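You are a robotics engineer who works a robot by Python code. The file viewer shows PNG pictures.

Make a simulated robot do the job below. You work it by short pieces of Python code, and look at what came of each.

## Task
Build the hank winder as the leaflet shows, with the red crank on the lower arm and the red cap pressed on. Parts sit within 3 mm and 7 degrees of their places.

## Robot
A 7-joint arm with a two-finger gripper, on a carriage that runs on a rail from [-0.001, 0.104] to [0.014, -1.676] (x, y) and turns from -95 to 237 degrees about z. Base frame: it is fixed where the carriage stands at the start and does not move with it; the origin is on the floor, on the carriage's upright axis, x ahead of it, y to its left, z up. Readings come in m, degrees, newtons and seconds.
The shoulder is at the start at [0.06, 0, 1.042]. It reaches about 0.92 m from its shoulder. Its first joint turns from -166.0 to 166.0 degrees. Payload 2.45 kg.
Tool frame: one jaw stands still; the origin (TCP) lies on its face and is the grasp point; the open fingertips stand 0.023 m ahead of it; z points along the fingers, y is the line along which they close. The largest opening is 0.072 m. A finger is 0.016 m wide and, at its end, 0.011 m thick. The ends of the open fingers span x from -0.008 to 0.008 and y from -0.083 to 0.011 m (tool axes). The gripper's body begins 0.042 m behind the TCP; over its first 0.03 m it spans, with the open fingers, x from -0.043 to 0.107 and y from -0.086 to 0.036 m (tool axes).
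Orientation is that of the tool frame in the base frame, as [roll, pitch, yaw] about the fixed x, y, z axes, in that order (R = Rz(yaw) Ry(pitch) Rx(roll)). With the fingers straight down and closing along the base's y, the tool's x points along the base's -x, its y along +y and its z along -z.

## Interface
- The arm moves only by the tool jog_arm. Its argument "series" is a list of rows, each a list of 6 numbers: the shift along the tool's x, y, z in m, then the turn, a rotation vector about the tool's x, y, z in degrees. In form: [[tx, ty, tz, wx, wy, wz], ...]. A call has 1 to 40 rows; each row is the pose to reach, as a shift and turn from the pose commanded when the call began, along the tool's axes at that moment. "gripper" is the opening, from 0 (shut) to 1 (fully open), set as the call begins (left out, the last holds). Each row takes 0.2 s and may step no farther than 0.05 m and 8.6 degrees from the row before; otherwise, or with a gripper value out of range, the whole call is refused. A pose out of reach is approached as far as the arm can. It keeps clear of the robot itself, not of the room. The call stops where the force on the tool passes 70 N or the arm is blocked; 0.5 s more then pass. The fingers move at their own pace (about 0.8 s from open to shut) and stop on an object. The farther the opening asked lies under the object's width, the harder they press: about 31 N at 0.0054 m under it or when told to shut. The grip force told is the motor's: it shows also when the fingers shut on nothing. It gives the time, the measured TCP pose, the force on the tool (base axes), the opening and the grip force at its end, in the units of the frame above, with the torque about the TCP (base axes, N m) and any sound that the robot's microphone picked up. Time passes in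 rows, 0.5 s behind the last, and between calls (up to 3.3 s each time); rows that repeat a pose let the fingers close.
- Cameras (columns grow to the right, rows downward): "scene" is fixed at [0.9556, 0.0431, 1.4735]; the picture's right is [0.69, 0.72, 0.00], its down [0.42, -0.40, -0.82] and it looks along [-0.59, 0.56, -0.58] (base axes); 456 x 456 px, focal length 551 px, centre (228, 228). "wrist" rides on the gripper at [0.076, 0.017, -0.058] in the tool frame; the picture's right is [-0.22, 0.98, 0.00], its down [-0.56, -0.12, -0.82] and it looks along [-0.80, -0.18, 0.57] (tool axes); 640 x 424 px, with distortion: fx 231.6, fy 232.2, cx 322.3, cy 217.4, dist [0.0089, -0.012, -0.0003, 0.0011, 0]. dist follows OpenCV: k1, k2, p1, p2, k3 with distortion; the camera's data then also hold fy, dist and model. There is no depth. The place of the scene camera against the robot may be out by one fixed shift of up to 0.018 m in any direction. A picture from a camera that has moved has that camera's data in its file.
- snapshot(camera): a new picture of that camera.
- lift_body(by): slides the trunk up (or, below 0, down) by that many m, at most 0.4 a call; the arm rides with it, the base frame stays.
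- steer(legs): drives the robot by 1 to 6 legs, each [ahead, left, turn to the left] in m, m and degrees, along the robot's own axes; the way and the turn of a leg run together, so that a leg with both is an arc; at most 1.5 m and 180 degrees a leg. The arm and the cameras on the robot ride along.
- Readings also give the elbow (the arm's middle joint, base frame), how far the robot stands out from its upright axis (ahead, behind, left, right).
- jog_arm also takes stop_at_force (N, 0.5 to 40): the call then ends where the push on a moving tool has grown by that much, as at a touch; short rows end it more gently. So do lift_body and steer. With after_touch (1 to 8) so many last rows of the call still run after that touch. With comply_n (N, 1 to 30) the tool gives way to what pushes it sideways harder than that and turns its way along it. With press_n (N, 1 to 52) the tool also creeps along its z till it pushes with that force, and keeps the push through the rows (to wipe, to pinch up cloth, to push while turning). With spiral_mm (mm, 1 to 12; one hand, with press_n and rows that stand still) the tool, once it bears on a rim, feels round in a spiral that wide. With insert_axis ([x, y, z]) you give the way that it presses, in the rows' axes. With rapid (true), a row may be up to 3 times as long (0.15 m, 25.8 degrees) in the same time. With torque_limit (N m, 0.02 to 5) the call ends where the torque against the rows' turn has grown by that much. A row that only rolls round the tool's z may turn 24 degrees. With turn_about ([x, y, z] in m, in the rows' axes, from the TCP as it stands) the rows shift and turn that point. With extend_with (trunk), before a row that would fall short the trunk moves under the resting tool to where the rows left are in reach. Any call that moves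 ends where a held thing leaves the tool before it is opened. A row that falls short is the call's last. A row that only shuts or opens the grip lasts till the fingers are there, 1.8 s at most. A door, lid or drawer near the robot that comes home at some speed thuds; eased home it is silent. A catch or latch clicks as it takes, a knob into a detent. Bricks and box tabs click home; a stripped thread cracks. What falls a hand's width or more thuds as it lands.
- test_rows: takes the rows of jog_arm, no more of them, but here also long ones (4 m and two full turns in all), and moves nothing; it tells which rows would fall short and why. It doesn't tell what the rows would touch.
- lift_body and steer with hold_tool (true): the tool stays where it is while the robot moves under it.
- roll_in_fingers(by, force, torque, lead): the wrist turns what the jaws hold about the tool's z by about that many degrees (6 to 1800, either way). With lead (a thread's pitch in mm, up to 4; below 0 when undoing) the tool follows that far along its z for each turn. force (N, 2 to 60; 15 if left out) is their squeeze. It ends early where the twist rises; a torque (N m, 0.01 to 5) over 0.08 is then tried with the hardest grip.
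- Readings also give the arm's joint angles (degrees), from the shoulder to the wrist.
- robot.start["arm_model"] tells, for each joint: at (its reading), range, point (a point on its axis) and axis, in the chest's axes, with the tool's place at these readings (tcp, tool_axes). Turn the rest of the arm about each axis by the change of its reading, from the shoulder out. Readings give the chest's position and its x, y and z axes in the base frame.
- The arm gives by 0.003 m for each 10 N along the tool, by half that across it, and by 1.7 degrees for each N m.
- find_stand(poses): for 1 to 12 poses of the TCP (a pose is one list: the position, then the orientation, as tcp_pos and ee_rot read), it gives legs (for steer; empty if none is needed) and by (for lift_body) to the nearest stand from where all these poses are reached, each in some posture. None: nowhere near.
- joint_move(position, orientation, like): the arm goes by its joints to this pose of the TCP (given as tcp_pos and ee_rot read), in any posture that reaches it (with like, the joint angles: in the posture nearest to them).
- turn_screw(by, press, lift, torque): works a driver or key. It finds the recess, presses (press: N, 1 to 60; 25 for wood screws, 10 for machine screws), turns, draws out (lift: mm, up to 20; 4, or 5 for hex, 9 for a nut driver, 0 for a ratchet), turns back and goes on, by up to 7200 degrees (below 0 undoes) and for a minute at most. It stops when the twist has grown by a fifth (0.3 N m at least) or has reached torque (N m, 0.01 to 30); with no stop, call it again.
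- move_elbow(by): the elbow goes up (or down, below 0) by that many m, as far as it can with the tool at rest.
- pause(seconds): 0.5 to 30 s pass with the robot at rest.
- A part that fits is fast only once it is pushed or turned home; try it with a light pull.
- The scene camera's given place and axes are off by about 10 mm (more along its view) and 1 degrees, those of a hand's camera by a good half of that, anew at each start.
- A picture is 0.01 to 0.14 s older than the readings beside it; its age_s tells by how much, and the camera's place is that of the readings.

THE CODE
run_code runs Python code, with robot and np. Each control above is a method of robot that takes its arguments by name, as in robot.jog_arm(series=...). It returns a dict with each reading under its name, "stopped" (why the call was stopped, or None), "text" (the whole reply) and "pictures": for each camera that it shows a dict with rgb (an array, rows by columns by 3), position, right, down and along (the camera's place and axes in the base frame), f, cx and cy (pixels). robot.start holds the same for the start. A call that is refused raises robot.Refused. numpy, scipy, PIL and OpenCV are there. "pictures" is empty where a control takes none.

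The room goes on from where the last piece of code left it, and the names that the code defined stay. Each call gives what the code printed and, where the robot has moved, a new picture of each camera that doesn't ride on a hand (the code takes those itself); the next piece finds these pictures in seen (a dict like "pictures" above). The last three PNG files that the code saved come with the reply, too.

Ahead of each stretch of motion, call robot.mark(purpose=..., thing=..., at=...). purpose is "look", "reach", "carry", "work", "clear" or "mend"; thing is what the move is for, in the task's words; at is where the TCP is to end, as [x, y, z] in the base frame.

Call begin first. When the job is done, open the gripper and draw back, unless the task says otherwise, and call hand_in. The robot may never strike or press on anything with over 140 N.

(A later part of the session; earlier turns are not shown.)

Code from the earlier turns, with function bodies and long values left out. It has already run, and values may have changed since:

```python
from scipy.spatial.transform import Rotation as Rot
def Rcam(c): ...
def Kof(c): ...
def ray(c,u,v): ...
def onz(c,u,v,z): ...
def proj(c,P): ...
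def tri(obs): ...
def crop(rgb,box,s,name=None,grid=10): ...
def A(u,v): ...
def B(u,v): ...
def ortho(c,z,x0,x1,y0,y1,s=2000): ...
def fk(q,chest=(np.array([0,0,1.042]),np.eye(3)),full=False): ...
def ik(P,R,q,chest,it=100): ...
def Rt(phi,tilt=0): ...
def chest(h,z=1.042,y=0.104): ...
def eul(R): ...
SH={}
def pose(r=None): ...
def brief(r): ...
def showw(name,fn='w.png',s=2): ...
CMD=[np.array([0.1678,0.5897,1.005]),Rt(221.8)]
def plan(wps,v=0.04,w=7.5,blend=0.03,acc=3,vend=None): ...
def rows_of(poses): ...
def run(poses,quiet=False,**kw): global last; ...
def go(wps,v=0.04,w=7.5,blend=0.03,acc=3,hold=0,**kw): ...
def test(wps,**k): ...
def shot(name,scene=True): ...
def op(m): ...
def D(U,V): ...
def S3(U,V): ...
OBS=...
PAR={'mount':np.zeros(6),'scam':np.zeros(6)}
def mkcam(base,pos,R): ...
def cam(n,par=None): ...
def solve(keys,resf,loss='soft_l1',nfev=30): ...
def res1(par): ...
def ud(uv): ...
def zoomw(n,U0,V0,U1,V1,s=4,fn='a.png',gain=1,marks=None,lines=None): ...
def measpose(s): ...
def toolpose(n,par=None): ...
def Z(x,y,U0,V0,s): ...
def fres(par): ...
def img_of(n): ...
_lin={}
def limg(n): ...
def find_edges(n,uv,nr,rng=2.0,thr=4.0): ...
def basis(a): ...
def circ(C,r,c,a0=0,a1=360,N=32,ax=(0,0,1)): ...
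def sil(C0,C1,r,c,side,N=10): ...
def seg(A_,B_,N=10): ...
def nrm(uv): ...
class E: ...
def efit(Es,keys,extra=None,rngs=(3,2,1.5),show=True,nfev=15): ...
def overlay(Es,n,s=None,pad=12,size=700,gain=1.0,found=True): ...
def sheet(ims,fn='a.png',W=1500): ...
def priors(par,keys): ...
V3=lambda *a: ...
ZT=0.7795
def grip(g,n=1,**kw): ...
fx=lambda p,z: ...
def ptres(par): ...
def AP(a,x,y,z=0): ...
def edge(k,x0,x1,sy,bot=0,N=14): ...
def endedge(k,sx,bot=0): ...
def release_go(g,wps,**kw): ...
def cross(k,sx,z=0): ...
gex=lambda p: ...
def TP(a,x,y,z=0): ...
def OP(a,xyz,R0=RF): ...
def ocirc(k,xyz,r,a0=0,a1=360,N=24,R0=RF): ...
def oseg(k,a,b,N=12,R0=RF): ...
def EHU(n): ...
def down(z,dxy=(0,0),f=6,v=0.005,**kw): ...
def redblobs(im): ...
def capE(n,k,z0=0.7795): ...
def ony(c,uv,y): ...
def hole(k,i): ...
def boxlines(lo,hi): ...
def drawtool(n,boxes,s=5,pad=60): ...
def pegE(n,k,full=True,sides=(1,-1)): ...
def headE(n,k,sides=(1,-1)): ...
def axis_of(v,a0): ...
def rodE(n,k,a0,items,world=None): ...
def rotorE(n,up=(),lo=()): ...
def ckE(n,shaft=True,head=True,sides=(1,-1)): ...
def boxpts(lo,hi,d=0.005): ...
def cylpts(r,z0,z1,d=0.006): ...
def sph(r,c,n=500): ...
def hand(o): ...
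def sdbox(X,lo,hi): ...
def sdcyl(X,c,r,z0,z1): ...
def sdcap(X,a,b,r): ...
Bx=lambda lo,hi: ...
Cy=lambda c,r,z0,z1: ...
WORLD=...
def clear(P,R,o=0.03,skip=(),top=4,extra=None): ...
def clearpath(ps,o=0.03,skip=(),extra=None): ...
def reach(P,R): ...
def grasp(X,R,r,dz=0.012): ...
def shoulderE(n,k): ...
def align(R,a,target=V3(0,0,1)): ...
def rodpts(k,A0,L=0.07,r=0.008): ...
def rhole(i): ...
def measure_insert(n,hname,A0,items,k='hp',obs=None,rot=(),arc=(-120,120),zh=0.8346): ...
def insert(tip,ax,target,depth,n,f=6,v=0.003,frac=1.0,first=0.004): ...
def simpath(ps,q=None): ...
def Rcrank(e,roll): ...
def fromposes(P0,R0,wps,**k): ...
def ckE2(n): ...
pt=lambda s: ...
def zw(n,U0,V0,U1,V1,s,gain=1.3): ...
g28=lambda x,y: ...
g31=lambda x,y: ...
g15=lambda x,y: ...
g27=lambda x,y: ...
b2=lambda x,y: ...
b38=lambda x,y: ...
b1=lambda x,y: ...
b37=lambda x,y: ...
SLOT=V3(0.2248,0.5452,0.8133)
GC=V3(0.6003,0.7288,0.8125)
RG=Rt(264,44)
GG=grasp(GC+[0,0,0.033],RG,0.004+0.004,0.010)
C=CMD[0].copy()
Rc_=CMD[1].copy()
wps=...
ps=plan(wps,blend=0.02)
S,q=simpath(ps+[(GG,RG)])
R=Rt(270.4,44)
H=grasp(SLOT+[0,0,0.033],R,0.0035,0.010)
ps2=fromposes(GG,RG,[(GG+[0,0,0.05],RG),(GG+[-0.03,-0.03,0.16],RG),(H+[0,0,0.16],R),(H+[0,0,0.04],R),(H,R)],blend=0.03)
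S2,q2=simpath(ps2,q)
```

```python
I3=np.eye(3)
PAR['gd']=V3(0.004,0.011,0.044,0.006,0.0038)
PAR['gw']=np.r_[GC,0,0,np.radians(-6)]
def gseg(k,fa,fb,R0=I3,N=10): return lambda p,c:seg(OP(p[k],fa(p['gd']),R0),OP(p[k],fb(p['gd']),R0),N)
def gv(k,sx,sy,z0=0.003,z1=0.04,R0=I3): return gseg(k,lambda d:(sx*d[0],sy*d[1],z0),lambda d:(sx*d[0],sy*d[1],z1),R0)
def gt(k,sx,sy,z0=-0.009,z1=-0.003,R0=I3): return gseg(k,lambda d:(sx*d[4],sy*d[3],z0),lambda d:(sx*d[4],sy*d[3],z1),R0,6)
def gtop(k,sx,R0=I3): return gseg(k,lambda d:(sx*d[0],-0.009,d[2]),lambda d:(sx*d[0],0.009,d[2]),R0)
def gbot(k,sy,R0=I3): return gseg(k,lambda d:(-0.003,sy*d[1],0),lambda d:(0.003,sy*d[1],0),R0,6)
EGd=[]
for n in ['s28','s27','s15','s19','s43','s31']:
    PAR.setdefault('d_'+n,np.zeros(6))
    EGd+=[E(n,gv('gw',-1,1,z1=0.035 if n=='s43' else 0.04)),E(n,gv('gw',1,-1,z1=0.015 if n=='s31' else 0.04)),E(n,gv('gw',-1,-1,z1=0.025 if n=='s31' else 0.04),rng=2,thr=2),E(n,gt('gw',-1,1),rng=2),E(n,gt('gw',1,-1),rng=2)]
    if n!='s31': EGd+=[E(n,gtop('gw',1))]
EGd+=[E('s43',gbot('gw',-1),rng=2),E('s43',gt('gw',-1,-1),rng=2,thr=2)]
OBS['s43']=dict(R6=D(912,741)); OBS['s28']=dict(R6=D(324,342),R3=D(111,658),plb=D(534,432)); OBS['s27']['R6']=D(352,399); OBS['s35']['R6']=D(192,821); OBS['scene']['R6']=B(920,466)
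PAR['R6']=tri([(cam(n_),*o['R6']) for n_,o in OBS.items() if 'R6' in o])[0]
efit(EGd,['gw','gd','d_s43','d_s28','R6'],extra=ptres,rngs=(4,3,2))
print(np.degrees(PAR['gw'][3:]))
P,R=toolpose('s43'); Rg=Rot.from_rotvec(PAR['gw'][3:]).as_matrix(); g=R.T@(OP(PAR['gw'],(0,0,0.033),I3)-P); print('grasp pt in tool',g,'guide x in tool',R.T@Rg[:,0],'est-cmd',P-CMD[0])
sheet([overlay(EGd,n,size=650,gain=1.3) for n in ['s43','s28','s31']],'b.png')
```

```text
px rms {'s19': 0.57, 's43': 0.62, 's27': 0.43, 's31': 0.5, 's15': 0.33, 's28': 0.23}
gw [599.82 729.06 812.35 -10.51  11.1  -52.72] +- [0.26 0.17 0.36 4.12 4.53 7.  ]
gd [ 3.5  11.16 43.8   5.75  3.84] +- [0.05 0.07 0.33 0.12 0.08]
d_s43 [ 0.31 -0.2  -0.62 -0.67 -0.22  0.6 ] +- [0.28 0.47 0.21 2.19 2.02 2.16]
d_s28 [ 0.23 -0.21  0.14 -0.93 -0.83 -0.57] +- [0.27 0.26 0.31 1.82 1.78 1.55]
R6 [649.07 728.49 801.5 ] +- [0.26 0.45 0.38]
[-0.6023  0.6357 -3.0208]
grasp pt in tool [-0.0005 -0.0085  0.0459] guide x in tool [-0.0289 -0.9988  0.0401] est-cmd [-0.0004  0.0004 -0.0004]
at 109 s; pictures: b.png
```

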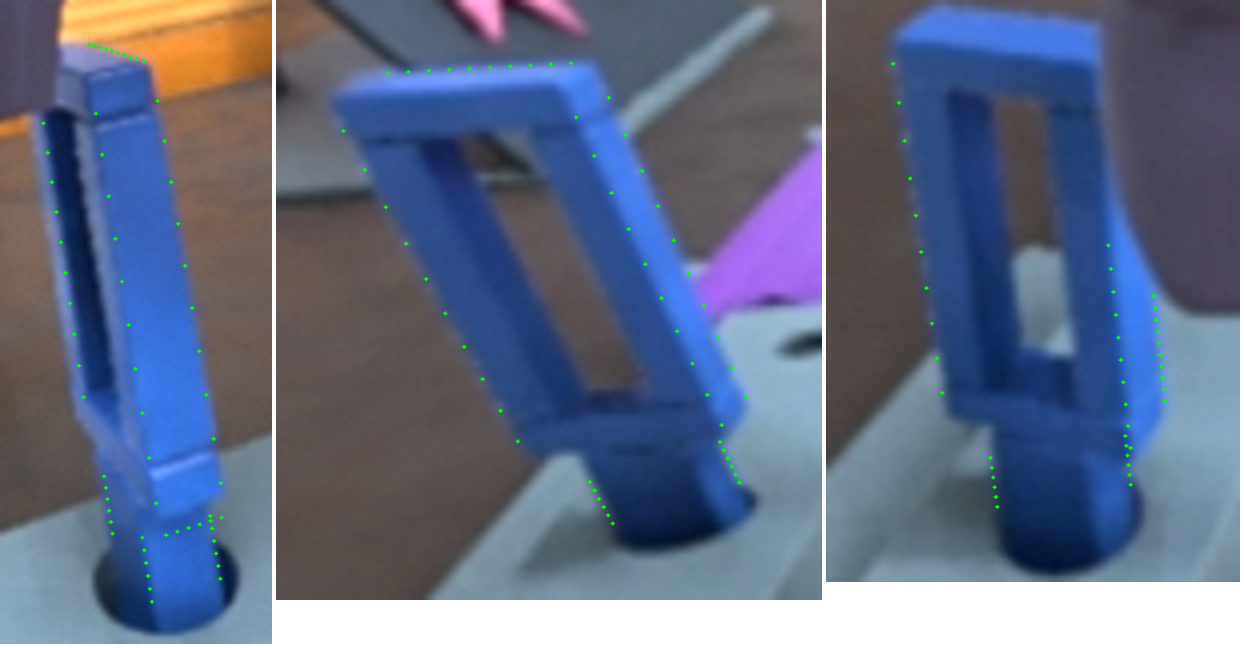

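```python
RG=Rt(266.5,44); off=P-CMD[0]
GG=grasp(OP(PAR['gw'],(0,0,0.033),I3),RG,0.0044,0.010)-off
go([(GG-0.012*RG[:,2]+0.002*RG[:,1],RG),(GG,RG)],v=0.012,blend=0.004,acc=2)
grip(0.0,2); shot('s44'); showw('s44','a.png')
```

```text
{'t': 110.3, 'stopped': None, 'tcp_pos': [0.5962, 0.7233, 0.8529], 'ee_rot': [179.7, 43.9, -93.7], 'force': [0.7, -0.4, 0.0], 'ft_torque': [-0.01, -0.04, 0.0], 'opening': 0.0277, 'grip_force': 0.0, 'joint angles': [10.0, 70.4, 27.1, 40.7, -1.4, 48.9, -71.1]}
   ["joints allow a turn about the tool's z of: [270.0, -110.0]"]
  meas-cmd mm [ 0.4  1.  -0.1] deg [-0.09  0.22  0.01] chest [-0.0009, 0.1, 0.9416]
{'t': 111.3, 'stopped': None, 'tcp_pos': [0.5964, 0.7233, 0.853], 'ee_rot': [179.9, 43.9, -93.6], 'force': [0.8, 0.8, 0.8], 'ft_torque': [0.0, 0.0, 0.04], 'opening': 0.0081, 'grip_force': 31.4, 'joint angles': [10.0, 70.4, 27.2, 40.7, -1.3, 48.8, -71.1]}
   ['mean force: [0.08, -0.01, 0.42]', "joints allow a turn about the tool's z of: [270.0, -110.0]"]
  meas-cmd mm [0.6 1.  0. ] deg [-0.1   0.08 -0.03] chest [-0.0009, 0.1, 0.9415]
at 111 s; pictures: scene, a.png
```

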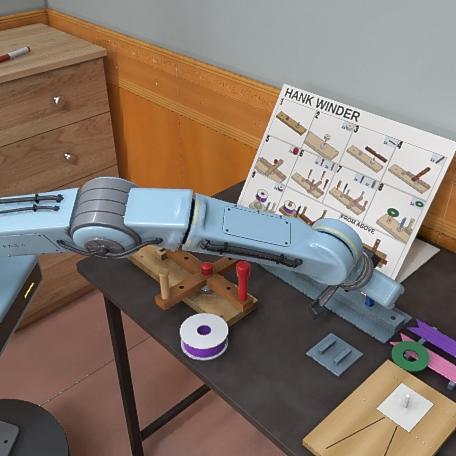

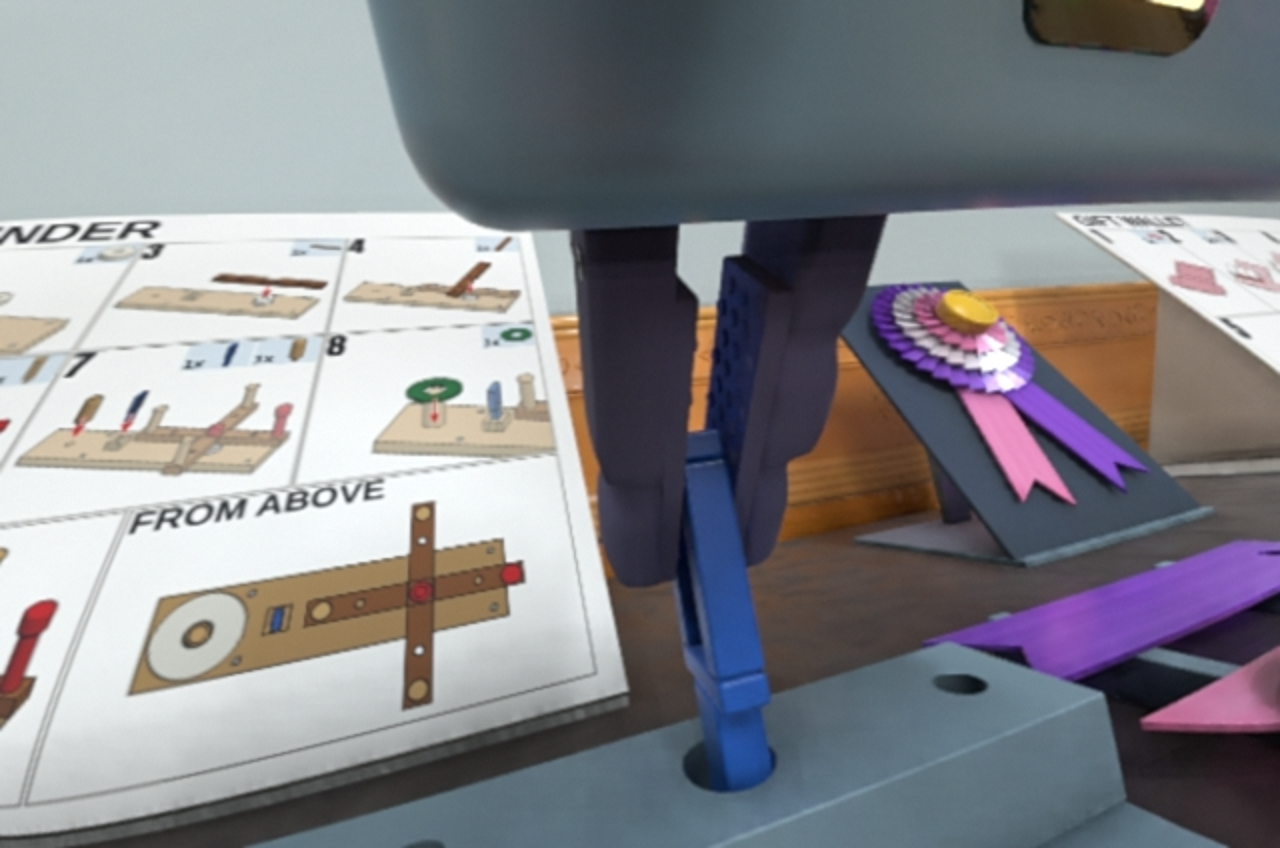

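```python
del WORLD['guide']
RGT=RG.T@Rot.from_euler('z',-3.5,degrees=True).as_matrix()   # guide axes in tool
RGT=Rt(270,44).T
PAR['gh']=np.r_[V3(0,-0.004,0.010)-0.033*RGT[:,2],0,0,0]
n='tool:s44'
def gHeld(n): return [E(n,gv('gh',-1,1,z1=0.018,R0=RGT)),E(n,gv('gh',1,-1,z1=0.024,R0=RGT)),E(n,gv('gh',-1,-1,z1=0.036,R0=RGT),rng=2,thr=2),E(n,gt('gh',-1,1,R0=RGT),rng=2),E(n,gt('gh',1,-1,R0=RGT),rng=2),E(n,gbot('gh',-1,R0=RGT),rng=3),E(n,gseg('gh',lambda d:(-0.003,-d[1],d[2]),lambda d:(0.003,-d[1],d[2]),RGT,6),rng=3)]
PAR['gd']=V3(0.004,0.011,0.044,0.006,0.004)
g0=PAR['gh'].copy(); EGh=gHeld(n)
efit(EGh,['gh'],extra=lambda p:np.r_[(p['gh'][:3]-g0[:3])/0.001,p['gh'][3:]/[0.004,0.015,0.004]],rngs=(4,3,2)); print(g0)
sheet([overlay(EGh,n,size=800,gain=1.5)],'b.png')
held=np.array([OP(PAR['gh'],X,RGT) for X in np.vstack([boxpts([-0.004,-0.011,0],[0.004,0.011,0.044],0.006),boxpts([-0.004,-0.006,-0.032],[0.004,0.006,0],0.006)])])
R=Rt(270.4,44); H=SLOT+[0,0,0.04]-R@PAR['gh'][:3]; C=CMD[0].copy()
wps=[(C+[0,0,0.05],None),(C+[-0.04,-0.035,0.135],None),(H+[0.02,0.0,0.10],R),(H+[-0.004,0,0.06],R),(H,R)]
ps=plan(wps,blend=0.015); print(clearpath(ps,0.008,('rack',),extra=held)); r=test(wps,blend=0.015); print(simpath(ps)[0][::3])
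```

```text
px rms {'tool:s44': 0.57}
gh [21.27 -4.92 35.75 10.67 47.55 44.47] +- [ 0.5   0.16  0.23  8.99 43.62 11.52]
[ 0.0229 -0.004   0.0337  0.      0.      0.    ]
[((6.0, 17), ('held', 'block')), ((7.0, 0), ('held', 'table')), ((11.3, 17), ('mov', 'pegL')), ((19.4, 14), ('held', 'pegL')), ((22.5, 17), ('held', 'lower')), ((24.0, 17), ('held', 'board'))]
18 every row is in reach
[[ 10.  70.  27.  40.  -2.  50. -71.   0.]
 [ 12.  57.  27.  51.  -1.  51. -68.   0.]
 [ 19.  42.  33.  80.   7.  36. -66.   0.]
 [ 28.  30.  44. 105.  17.  22. -67.   0.]
 [ 42.  22.  63. 124.  29.  11. -69.   0.]
 [ 41.  29.  71. 138.  38. -12. -65.   0.]]
at 111 s; pictures: scene, b.png
```

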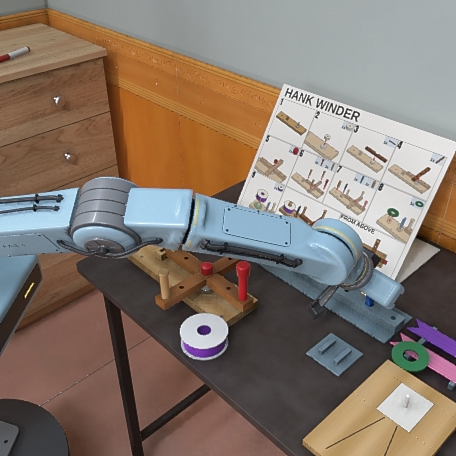

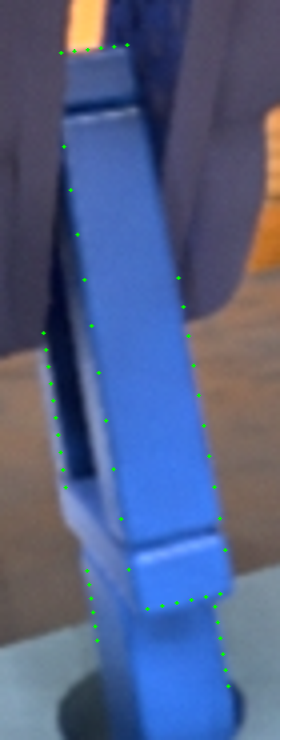

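```python
H=SLOT+[0,0,0.04]-R@(0.5*(PAR['gh'][:3]+g0[:3]))
wps=[(C+[0,0,0.05],None),(C+[-0.04,-0.035,0.135],None),(H+[0.02,0.0,0.10],R),(H+[-0.004,0,0.06],R),(H,R)]
robot.mark(purpose='carry',thing='blue guide',at=list(H-[0,0,0.04]))
go(wps,blend=0.015)
shot('s45'); showw('s45','a.png'); crop(SH['s45']['s']['rgb'],(110,170,230,290),9,'b.png')
```

```text
{'t': 115.4, 'stopped': None, 'tcp_pos': [0.2198, 0.5385, 0.8949], 'ee_rot': [-179.7, 43.9, -89.4], 'force': [-1.0, 1.0, 0.0], 'ft_torque': [0.04, 0.02, -0.01], 'opening': 0.0081, 'grip_force': 31.2, 'joint angles': [36.9, 36.7, 66.6, 139.5, 36.4, -21.5, -63.6]}
   ["joints allow a turn about the tool's z of: [270.0, -320.0]"]
  meas-cmd mm [-0.6  1.6  1.3] deg [-0.1  -0.22 -0.01] chest [-0.0009, 0.0999, 0.9419]
at 115 s; pictures: scene, a.png, b.png
```

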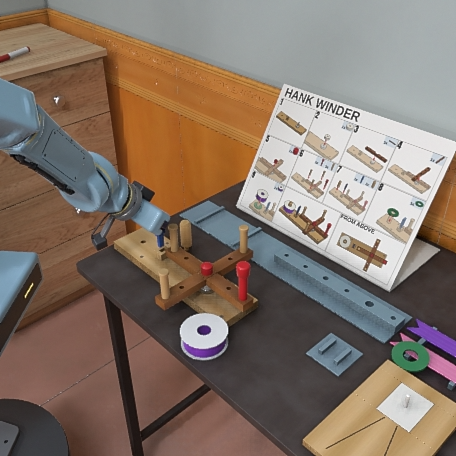

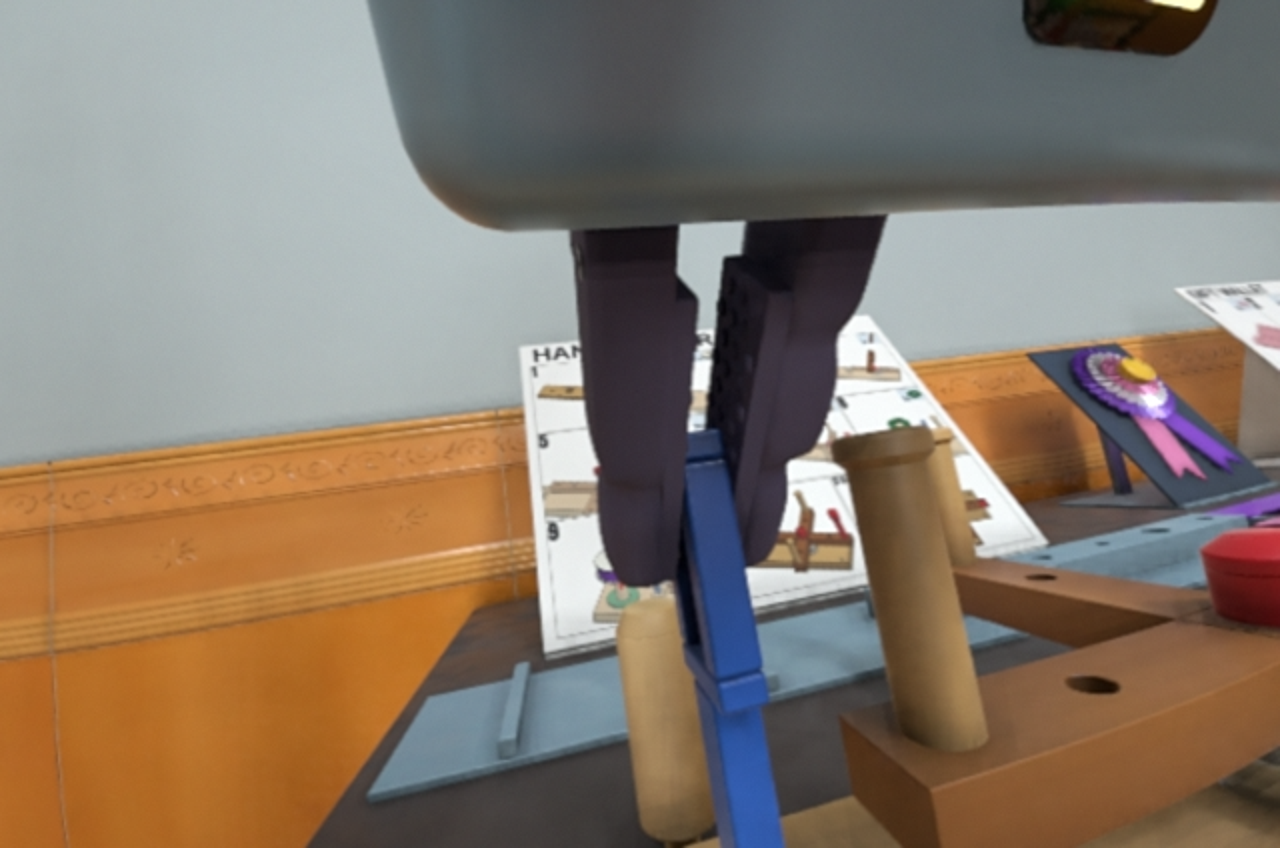

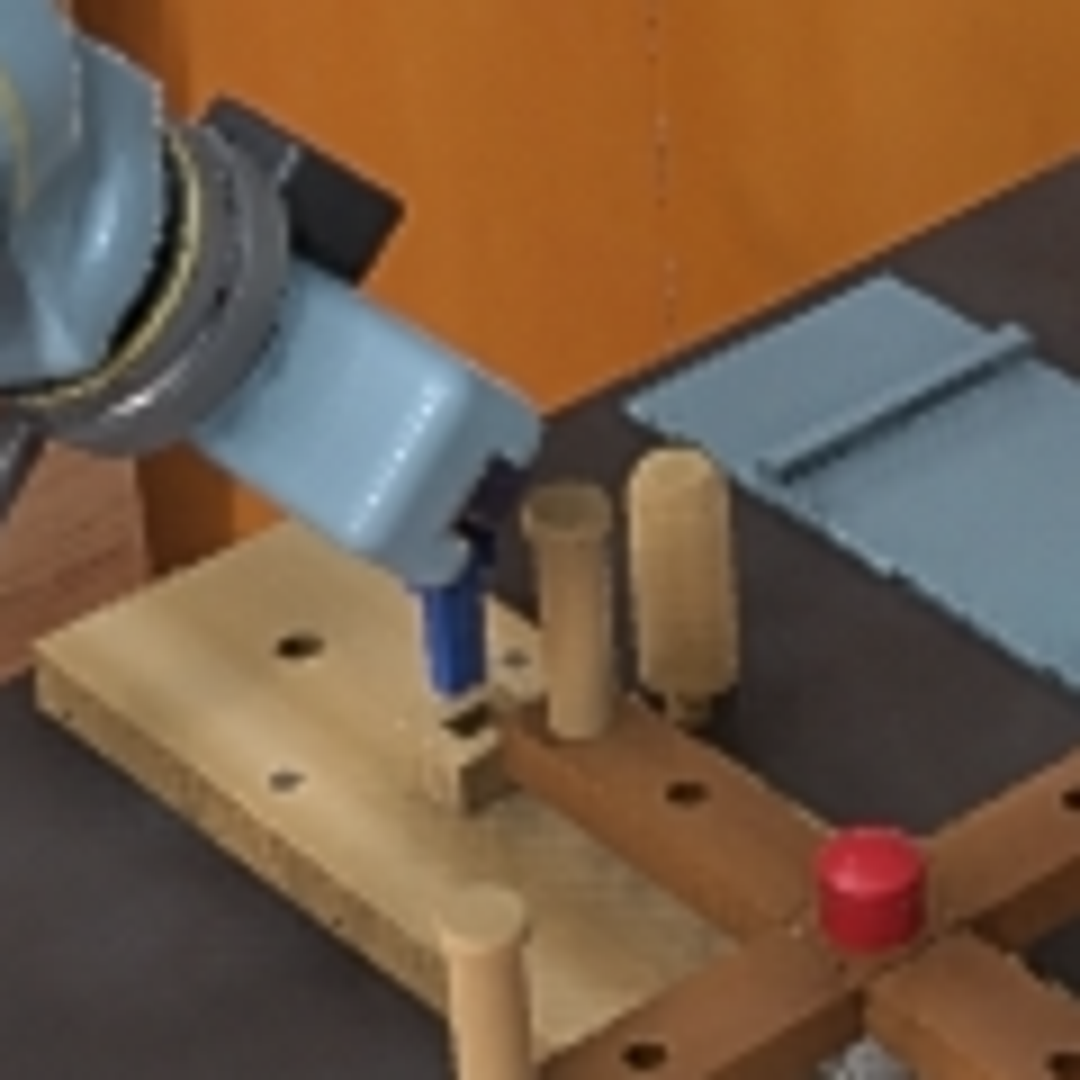

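```python
n='s45'; PAR['d_s45']=np.zeros(6)
# average several scene pictures (robot at rest)
def avgscene(n,k=6):
    ims=[SH[n]['s']['rgb'].astype(float)]+[robot.snapshot(camera='scene')['pictures']['scene']['rgb'].astype(float) for _ in range(k)]
    s=dict(SH[n]['s']); s['rgb']=np.mean(ims,0).round().astype(np.uint8); SH[n]['s']=s; _lin.pop('scene:'+n,None)
avgscene(n)
OBS[n]=dict(lbl=D(545,657))
def lo_(p,x,y,z=0): return AP(p['ua2'],y,-x,z)
rot=rotorE(n,(3,),(1,))+[E(n,lambda p,c:seg(lo_(p,-0.11,-0.011),lo_(p,-0.11,0.011)),rng=2,thr=2),E(n,lambda p,c:seg(lo_(p,-0.11,0.013,-0.002),lo_(p,-0.11,0.013,-0.014),6)),E(n,lambda p,c:seg(lo_(p,-0.085,0.013),lo_(p,-0.03,0.013))),E(n,lambda p,c:seg(lo_(p,-0.085,-0.013,-0.016),lo_(p,-0.06,-0.013,-0.016))),E(n,lambda p,c:seg(lo_(p,-0.105,-0.013),lo_(p,-0.05,-0.013)),rng=2,thr=2)]
PAR['sd']=V3(0.2217,0.6092); PAR['sr']=V3(0.011)
def spE(n,sides=(1,-1),z0=0.02,z1=0.058): return [E(n,lambda p,c,s=s:sil(V3(*p['sd'],ZT+z0),V3(*p['sd'],ZT+z1),p['sr'][0],c,s)) for s in sides]
ESd=spE('s2')+spE('s9')+spE('s15')+spE('s16')+spE('s1')+spE('scene')
efit(ESd,['sd','sr'])
c=cam(n); sL=1 if ud(proj(c,sil(V3(*PAR['sd'],0.8),V3(*PAR['sd'],0.83),0.011,c,1)))[0,0]<660 else -1
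rot+=spE(n,(sL,))
u0=PAR['ua2'].copy()
efit(rot,['d_s45','ua2'],extra=lambda p:np.r_[ptres(p),(p['ua2']-V3(0.3605,0.5463,0.835,1.572))/[0.0003,0.0003,0.0003,0.004]],rngs=(4,3,2))
nt='tool:'+n
EGh=[E(nt,gv('gh',-1,1,z1=0.018,R0=RGT)),E(nt,gv('gh',1,-1,z0=0.006,z1=0.024,R0=RGT)),E(nt,gv('gh',-1,-1,z0=0.006,z1=0.036,R0=RGT),rng=2,thr=2),E(nt,gt('gh',-1,1,-0.022,-0.004,R0=RGT),rng=3),E(nt,gt('gh',1,-1,-0.019,-0.004,R0=RGT),rng=3),E(nt,gt('gh',-1,-1,-0.019,-0.004,R0=RGT),rng=2,thr=2),E(nt,gbot('gh',-1,R0=RGT),rng=3),E(nt,gseg('gh',lambda d:(-0.003,-d[1],d[2]),lambda d:(0.003,-d[1],d[2]),RGT,6),rng=3)]
PAR['gh']=g0.copy()
efit(EGh,['gh','gd'],extra=lambda p:np.r_[(p['gh'][:3]-g0[:3])/0.001,p['gh'][3:]/0.02,(p['gd']-V3(0.004,0.011,0.044,0.006,0.004))/[0.0004,0.0002,0.001,0.0002,0.0003],(OP(p['gh'],(0,0,0.033),RGT)[1]+0.00405)/0.0002],rngs=(5,3,2))
P,R=toolpose(n); Rg=R@Rot.from_rotvec(PAR['gh'][3:]).as_matrix()@RGT
print('tenon tip',P+R@OP(PAR['gh'],(0,0,-0.03),RGT),'axes',Rg,'est-cmd',P-CMD[0])
PAR['sl']=SLOT.copy()
def slotE(n):
    cs=[(1,1),(1,-1),(-1,-1),(-1,1),(1,1)]
    f=lambda p,a:p['sl']+V3(a[0]*0.00425,a[1]*0.00635,0)
    return [E(n,lambda p,c,a=a,b=b:seg(0.8*f(p,a)+0.2*f(p,b),0.2*f(p,a)+0.8*f(p,b),6),rng=1.5) for a,b in zip(cs[:-1],cs[1:])]
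def tenS(n):
    w=lambda p,X:toolpose(n,p)[0]+toolpose(n,p)[1]@OP(p['gh'],X,RGT)
    return [E('scene:'+n,lambda p,c,s=s:seg(w(p,(s*0.004,s*0.006,-0.027)),w(p,(s*0.004,s*0.006,-0.008)))) for s in (1,-1)]+[E('scene:'+n,lambda p,c:seg(w(p,(-0.004,-0.006,-0.03)),w(p,(0.004,-0.006,-0.03)),5)),E('scene:'+n,lambda p,c:seg(w(p,(0.004,0.006,-0.03)),w(p,(0.004,-0.006,-0.03)),5))]
sheet([overlay(EGh,nt,size=800,gain=1.5),overlay(tenS(n)+slotE('scene:'+n),'scene:'+n,size=800,pad=6)],'b.png'); sheet([overlay(rot,n,size=1200,gain=1.4)],'a.png')
```

```text
px rms {'s9': 0.49, 'scene': 0.28, 's1': 0.32, 's16': 1.56, 's2': 0.48, 's15': 0.26}
sd [222.03 608.4 ] +- [0.07 0.08]
sr [11.44] +- [0.04]
px rms {'s45': 0.84}
d_s45 [-0.13  1.57 -1.05  0.46  2.5   2.44] +- [0.23 0.6  0.67 1.87 1.97 3.  ]
ua2 [ 360.14  546.15  835.53 1581.94] +- [0.27 0.35 0.66 4.75]
px rms {'tool:s45': 0.26}
gh [23.44 -3.98 35.06 -3.1  12.32 -7.86] +- [ 0.44  0.27  0.93  5.47 20.51  6.79]
gd [ 3.69 11.02 45.01  6.03  3.77] +- [0.06 0.18 0.54 0.16 0.07]
tenon tip [0.224  0.5462 0.8214] axes [[ 0.9998 -0.0168 -0.0055]
 [ 0.0169  0.9997  0.0147]
 [ 0.0052 -0.0148  0.9999]] est-cmd [-0.0006  0.0022 -0.0007]
at 115 s; pictures: b.png, a.png
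```

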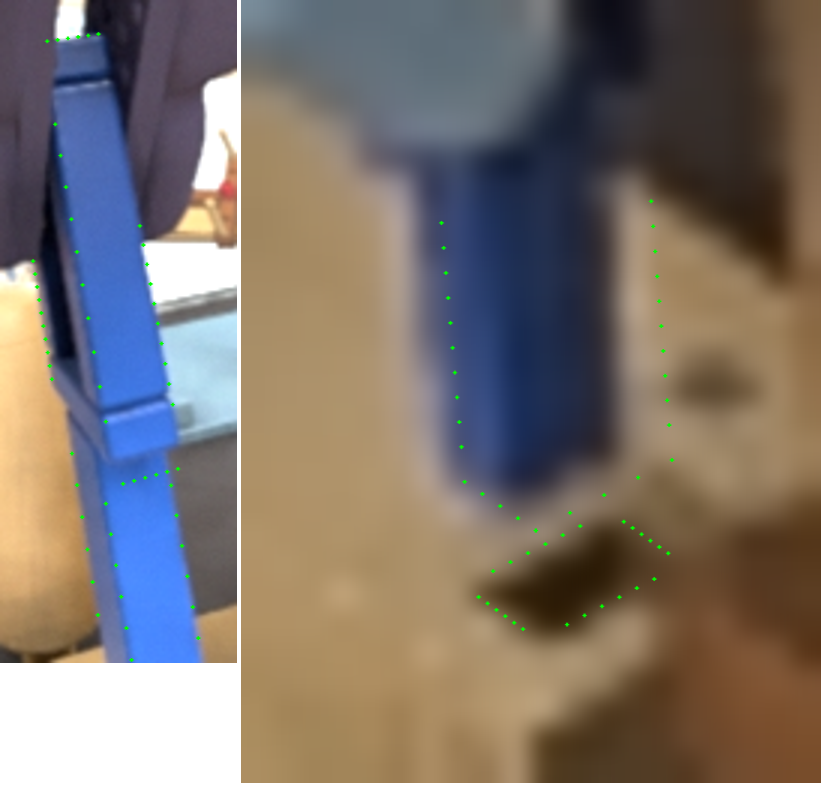

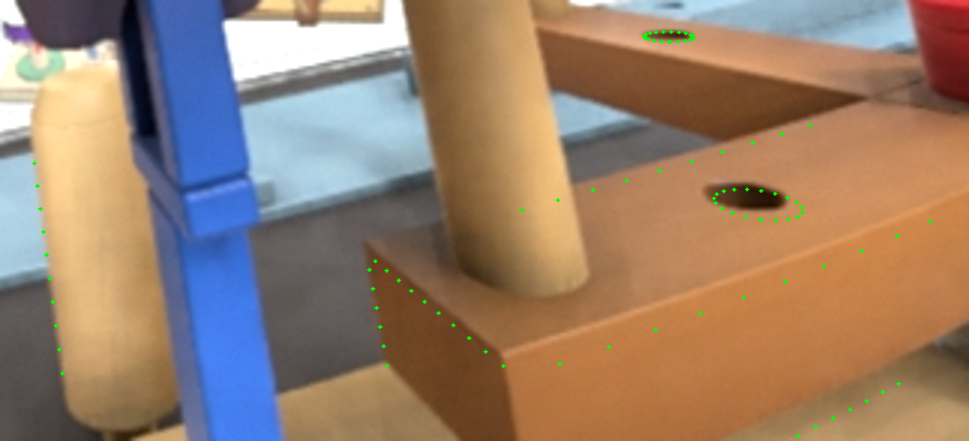

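```python
PAR['ro']=V3(0.3605,0.5463,0.835,0,0,0)
def roE(n,hs): return [E(n,ocirc('ro',(x,y,0),0.0045,R0=I3),rng=2.5) for x,y in hs]
Ero=roE('scene:s45',[(-0.06,0),(0.06,0),(0,0.06),(0,-0.06)])+[E('scene:s45',oseg('ro',(-0.1,-0.013,-0.016),(-0.045,-0.013,-0.016),R0=I3)),E('scene:s45',oseg('ro',(0.013,-0.1,-0.016),(0.013,-0.05,-0.016),R0=I3)),E('scene:s45',oseg('ro',(-0.085,0.013,0),(-0.02,0.013,0),R0=I3)),E('scene:s45',oseg('ro',(0.03,0.013,0),(0.06,0.013,0),R0=I3))]
rp=lambda p:np.r_[(p['ro'][:3]-V3(0.3605,0.5463,0.835))/0.0005,p['ro'][3:5]/0.01]
efit(Ero,['ro'],extra=rp,rngs=(2.5,2,1.5)); print(np.degrees(PAR['ro'][3:]))
zoomw('s45',340,630,620,848,5,'a.png',1.3)
sheet([overlay(Ero,'scene:s45',size=900)],'b.png')
sheet([zw('s2',260,690,440,848,4),zw('s38',180,540,360,680,4),zw('s15',0,380,260,580,3)],'c.png')
```

```text
px rms {'scene:s45': 0.41}
ro [361.26 546.57 834.79   3.08   1.39   0.69] +- [0.52 0.38 0.45 6.51 6.76 5.83]
[0.1766 0.0799 0.0395]
at 115 s; pictures: a.png, b.png, c.png
```

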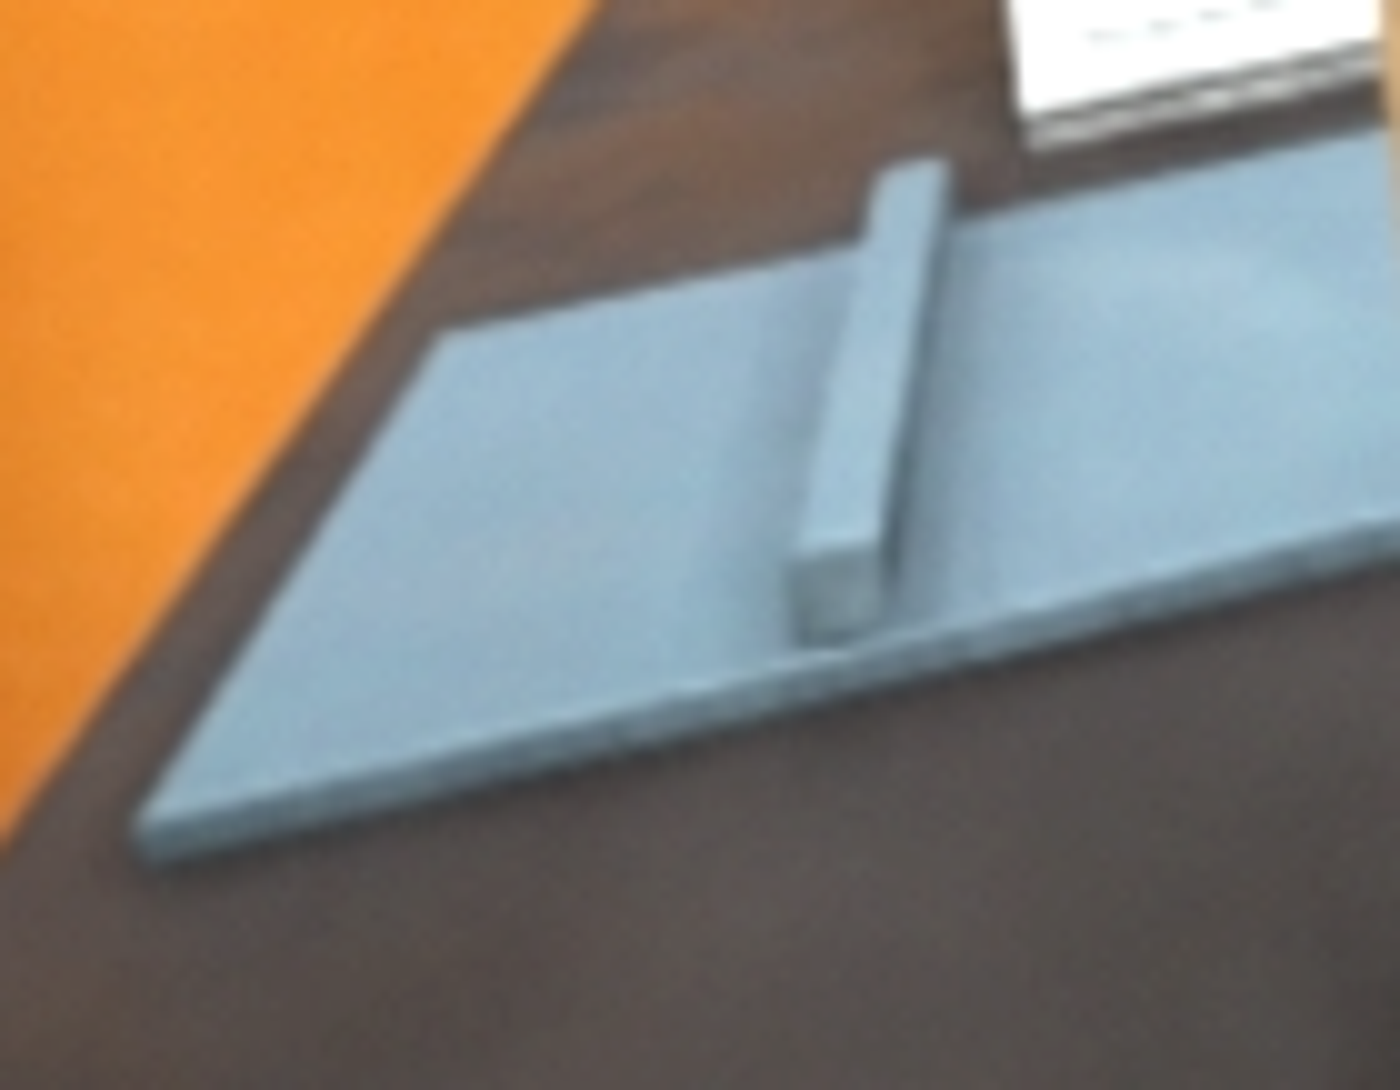

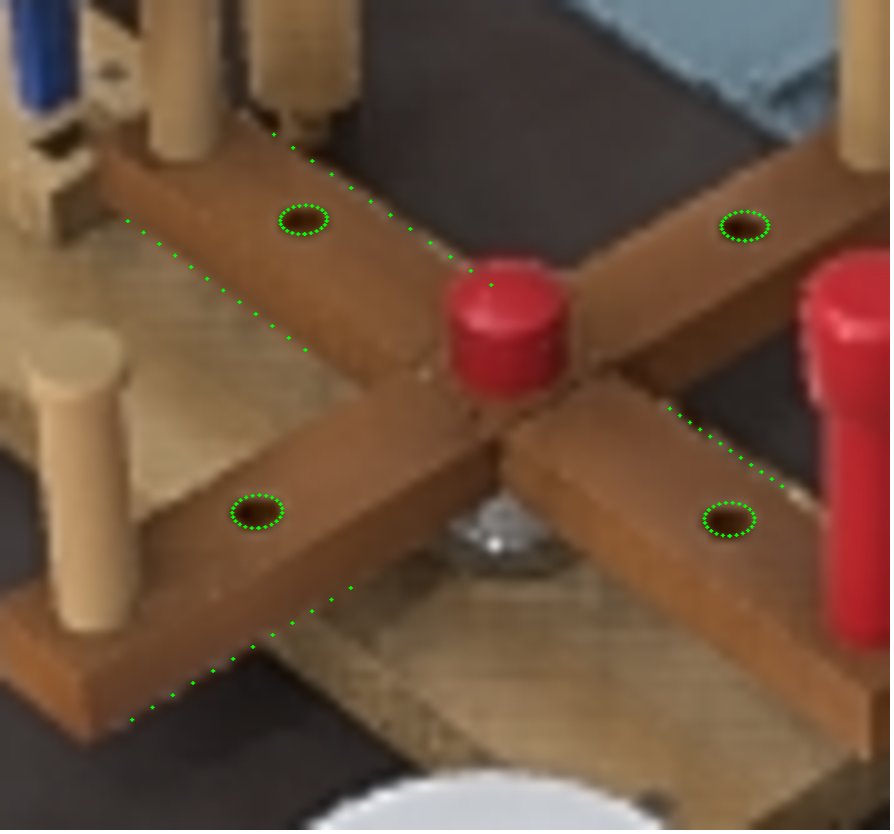

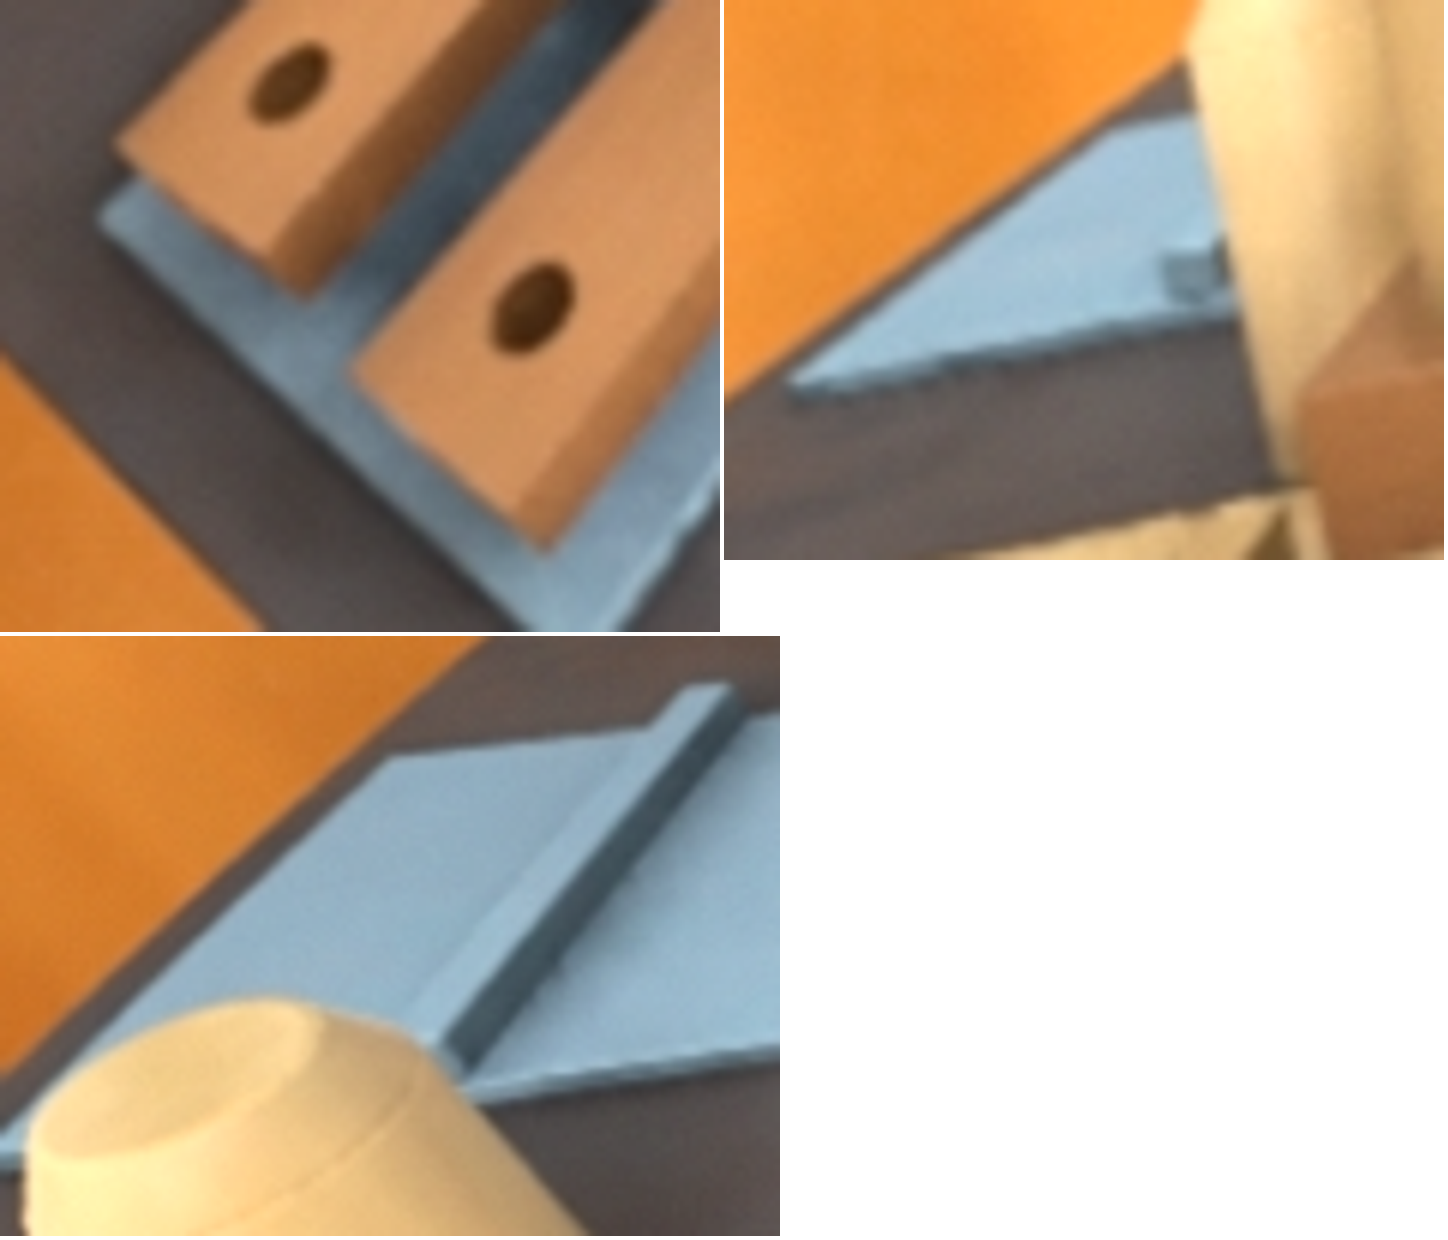

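```python
PAR['ua2']=V3(0.3605,0.5463,0.835,1.572); PAR['d_s45']=np.zeros(6)
OBS['s45']=dict(trF=Z(133,822,340,630,5),trB=Z(440,332,340,630,5))
OBS['s2']['trB']=Z(95,213,260,690,4); OBS['s38']['trF']=Z(783-724,381,180,540,4); OBS['s38']['trB']=Z(1115-724,126,180,540,4); OBS['s15']['trB']=Z(387,756-636,0,380,3); OBS['scene']['trF']=(110+(622+.5)/9-.5,170+(408+.5)/9-.5); OBS['scene']['trB']=(110+(887+.5)/9-.5,170+(274+.5)/9-.5)
for k in ('trF','trB'):
    o=[(cam(n_),*o[k]) for n_,o in OBS.items() if k in o and n_!='s45']; PAR[k],e=tri(o); print(k,PAR[k],e,ud(proj(cam('s45'),PAR[k])),ud(np.array([OBS['s45'][k]])))
PTS=[((-0.11,-0.013),D(930,787)),((-0.11,0.013),D(839,715)),((-0.06,0),D(1092,684)),((0,0.06),D(1041,577))]
for xy,uv in PTS: print(xy,ud(proj(cam('s45'),lo_(PAR,*xy))).round(1),ud(np.array([uv])))
def rr(p):
    c=cam('s45',p); return np.r_[((proj(c,[lo_(p,*xy) for xy,_ in PTS])-np.array([u for _,u in PTS]))/0.5).ravel(),ptres(p),p['d_s45']/np.r_[[0.002]*3,[0.004]*3],(p['ua2']-V3(0.3605,0.5463,0.835,1.572))/[0.0003,0.0003,0.0003,0.004]]
r,sd=solve(['d_s45','ua2','trF','trB'],rr); print(PAR['d_s45']*1000,sd['d_s45']*1000,PAR['ua2'],r.fun[:8])
sheet([overlay(rot,'s45',size=1200,gain=1.4)],'a.png')
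```

```text
trF [0.1124 0.6757 0.7842] [0.0008, 0.0008] [[366.4712 799.3515]] [[366.2 794. ]]
trB [0.1091 0.7692 0.783 ] [0.0002, 0.0008, 0.0005, 0.0004] [[425.2231 699.0564]] [[427.6 696. ]]
(-0.11, -0.013) [[928.8 805.2]] [[930. 787.]]
(-0.11, 0.013) [[834.  724.3]] [[839. 715.]]
(-0.06, 0) [[1089.3  693.8]] [[1092.  684.]]
(0, 0.06) [[1038.1  582.2]] [[1041.  577.]]
[-1.5206 -0.3035 -1.5573  2.0394 -0.8611  0.7578] [0.6174 0.5076 0.4983 2.952  2.388  2.5547] [0.3606 0.5463 0.835  1.5672] [-1.4751 -2.1961  1.3537  1.841   0.724   0.4436 -0.2035 -0.2728]
at 115 s; pictures: a.png
```

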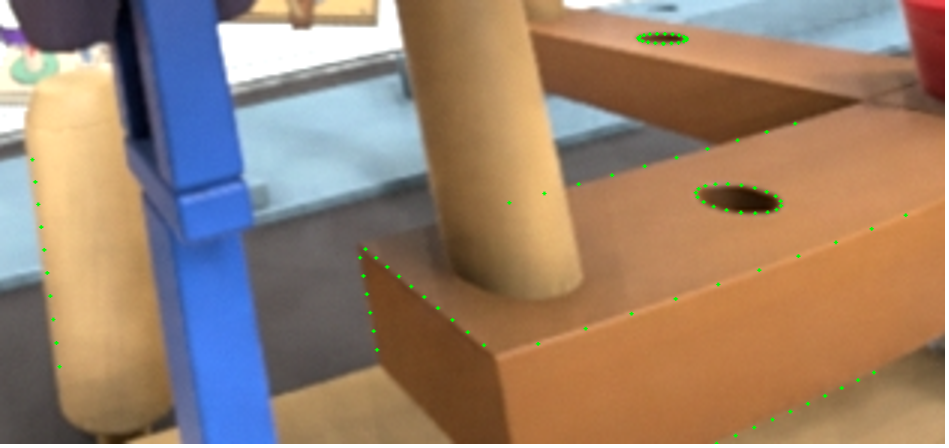

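```python
_pri=priors
LOOSE={'d_s45'}
def priors(par,keys):
    a=_pri(par,[k for k in keys if k not in LOOSE])
    return np.concatenate([a]+[par[k]/np.r_[[0.002]*3,[0.004]*3] for k in keys if k in LOOSE])
n='s45'
efit(rot,['d_s45','ua2','trF','trB'],extra=lambda p:np.r_[ptres(p),(p['ua2']-V3(0.3605,0.5463,0.835,1.572))/[0.0003,0.0003,0.0003,0.004]],rngs=(2,1.5))
# redo held guide: better start for the shoulder
EGh2=[e for i,e in enumerate(EGh) if i!=6]+[E(nt,gseg('gh',lambda d:(-0.003,-d[1],0),lambda d:(0.003,-d[1],0),RGT,6),rng=2,thr=2)]
PAR['gh']=g0.copy(); PAR['gd']=V3(0.0038,0.011,0.044,0.006,0.0038)
def gpts(p): return ((proj(cam(nt,p),[OP(p['gh'],(0,-0.011,0),RGT)])-np.array([D(744.5,706.5)]))/0.5).ravel()
gp=lambda p:np.r_[(p['gh'][:3]-g0[:3])/0.001,p['gh'][3:]/0.012,(p['gd']-V3(0.004,0.011,0.044,0.006,0.004))/[0.0004,0.0002,0.0007,0.0002,0.0003],(OP(p['gh'],(0,0,0.033),RGT)[1]+0.00405)/0.0002,gpts(p)]
efit(EGh2[:-1],['gh','gd'],extra=gp,rngs=(4,3,2))
P,R=toolpose(n); Rg=R@Rot.from_rotvec(PAR['gh'][3:]).as_matrix()@RGT
print('tenon tip',P+R@OP(PAR['gh'],(0,0,-0.03),RGT),'axes',Rg,'est-cmd',P-CMD[0])
# slot and tenon as the scene camera sees them
PAR['sl']=SLOT.copy(); efit(slotE('scene:s45')+slotE('scene'),['sl'],extra=lambda p:(p['sl'][2]-SLOT[2])/0.0001,rngs=(1.5,1.5))
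slS=PAR['sl'].copy(); PAR['sl']=SLOT.copy(); efit(slotE('s2')+slotE('s1')+slotE('s37')+slotE('s38'),['sl'],rngs=(1.5,1.5))
cs=cam('scene:s45'); rgt=np.array(cs['right'])
T=tenS(n)[:2]
for e in T:
    e.search(2.5); uv=proj(cs,e.f(PAR,cs)); print('tenon edge px offset (seen-model)',(e.tg-uv)[e.ok].mean(0))
print('slot px offset (seen-model)',proj(cs,slS)-proj(cs,PAR['sl']),'mm per px',np.linalg.norm(SLOT-cs['position'])/550.7)
sheet([overlay(EGh2,nt,size=800,gain=1.5),overlay(tenS(n)+slotE('scene:'+n),'scene:'+n,size=800,pad=6)],'b.png')
```

```text
px rms {'s45': 0.39}
d_s45 [-0.57 -0.55 -1.19  0.17  0.2   2.26] +- [0.22 0.44 0.32 1.82 1.31 2.22]
ua2 [ 361.58  546.29  835.05 1564.35] +- [0.22 0.29 0.29 2.89]
trF [110.62 677.21 783.84] +- [1.14 1.8  0.95]
trB [108.99 768.99 783.24] +- [0.34 0.61 0.5 ]
px rms {'tool:s45': 0.19}
gh [21.44 -4.2  34.15 -1.09  2.79 -7.95] +- [ 0.31  0.18  0.63  4.29 11.47  5.43]
gd [ 3.73 11.04 43.1   6.08  3.81] +- [0.05 0.19 0.37 0.17 0.06]
tenon tip [0.2239 0.5451 0.8234] axes [[ 0.9998 -0.0153 -0.0092]
 [ 0.0153  0.9999  0.0055]
 [ 0.0091 -0.0056  0.9999]] est-cmd [-0.001   0.0001 -0.0008]
px rms {'scene': 0.1, 'scene:s45': 0.09}
sl [225.83 545.07 813.3 ] +- [0.72 0.85 0.1 ]
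px rms {'s37': 0.2, 's38': 0.37, 's1': 0.26, 's2': 0.19}
sl [224.76 545.27 813.25] +- [0.11 0.15 0.11]
tenon edge px offset (seen-model) [-0.8567  0.0796]
tenon edge px offset (seen-model) [-0.3112  0.0318]
slot px offset (seen-model) [[0.2372 0.2526]] mm per px 0.0020429928459896594
at 115 s; pictures: b.png
```

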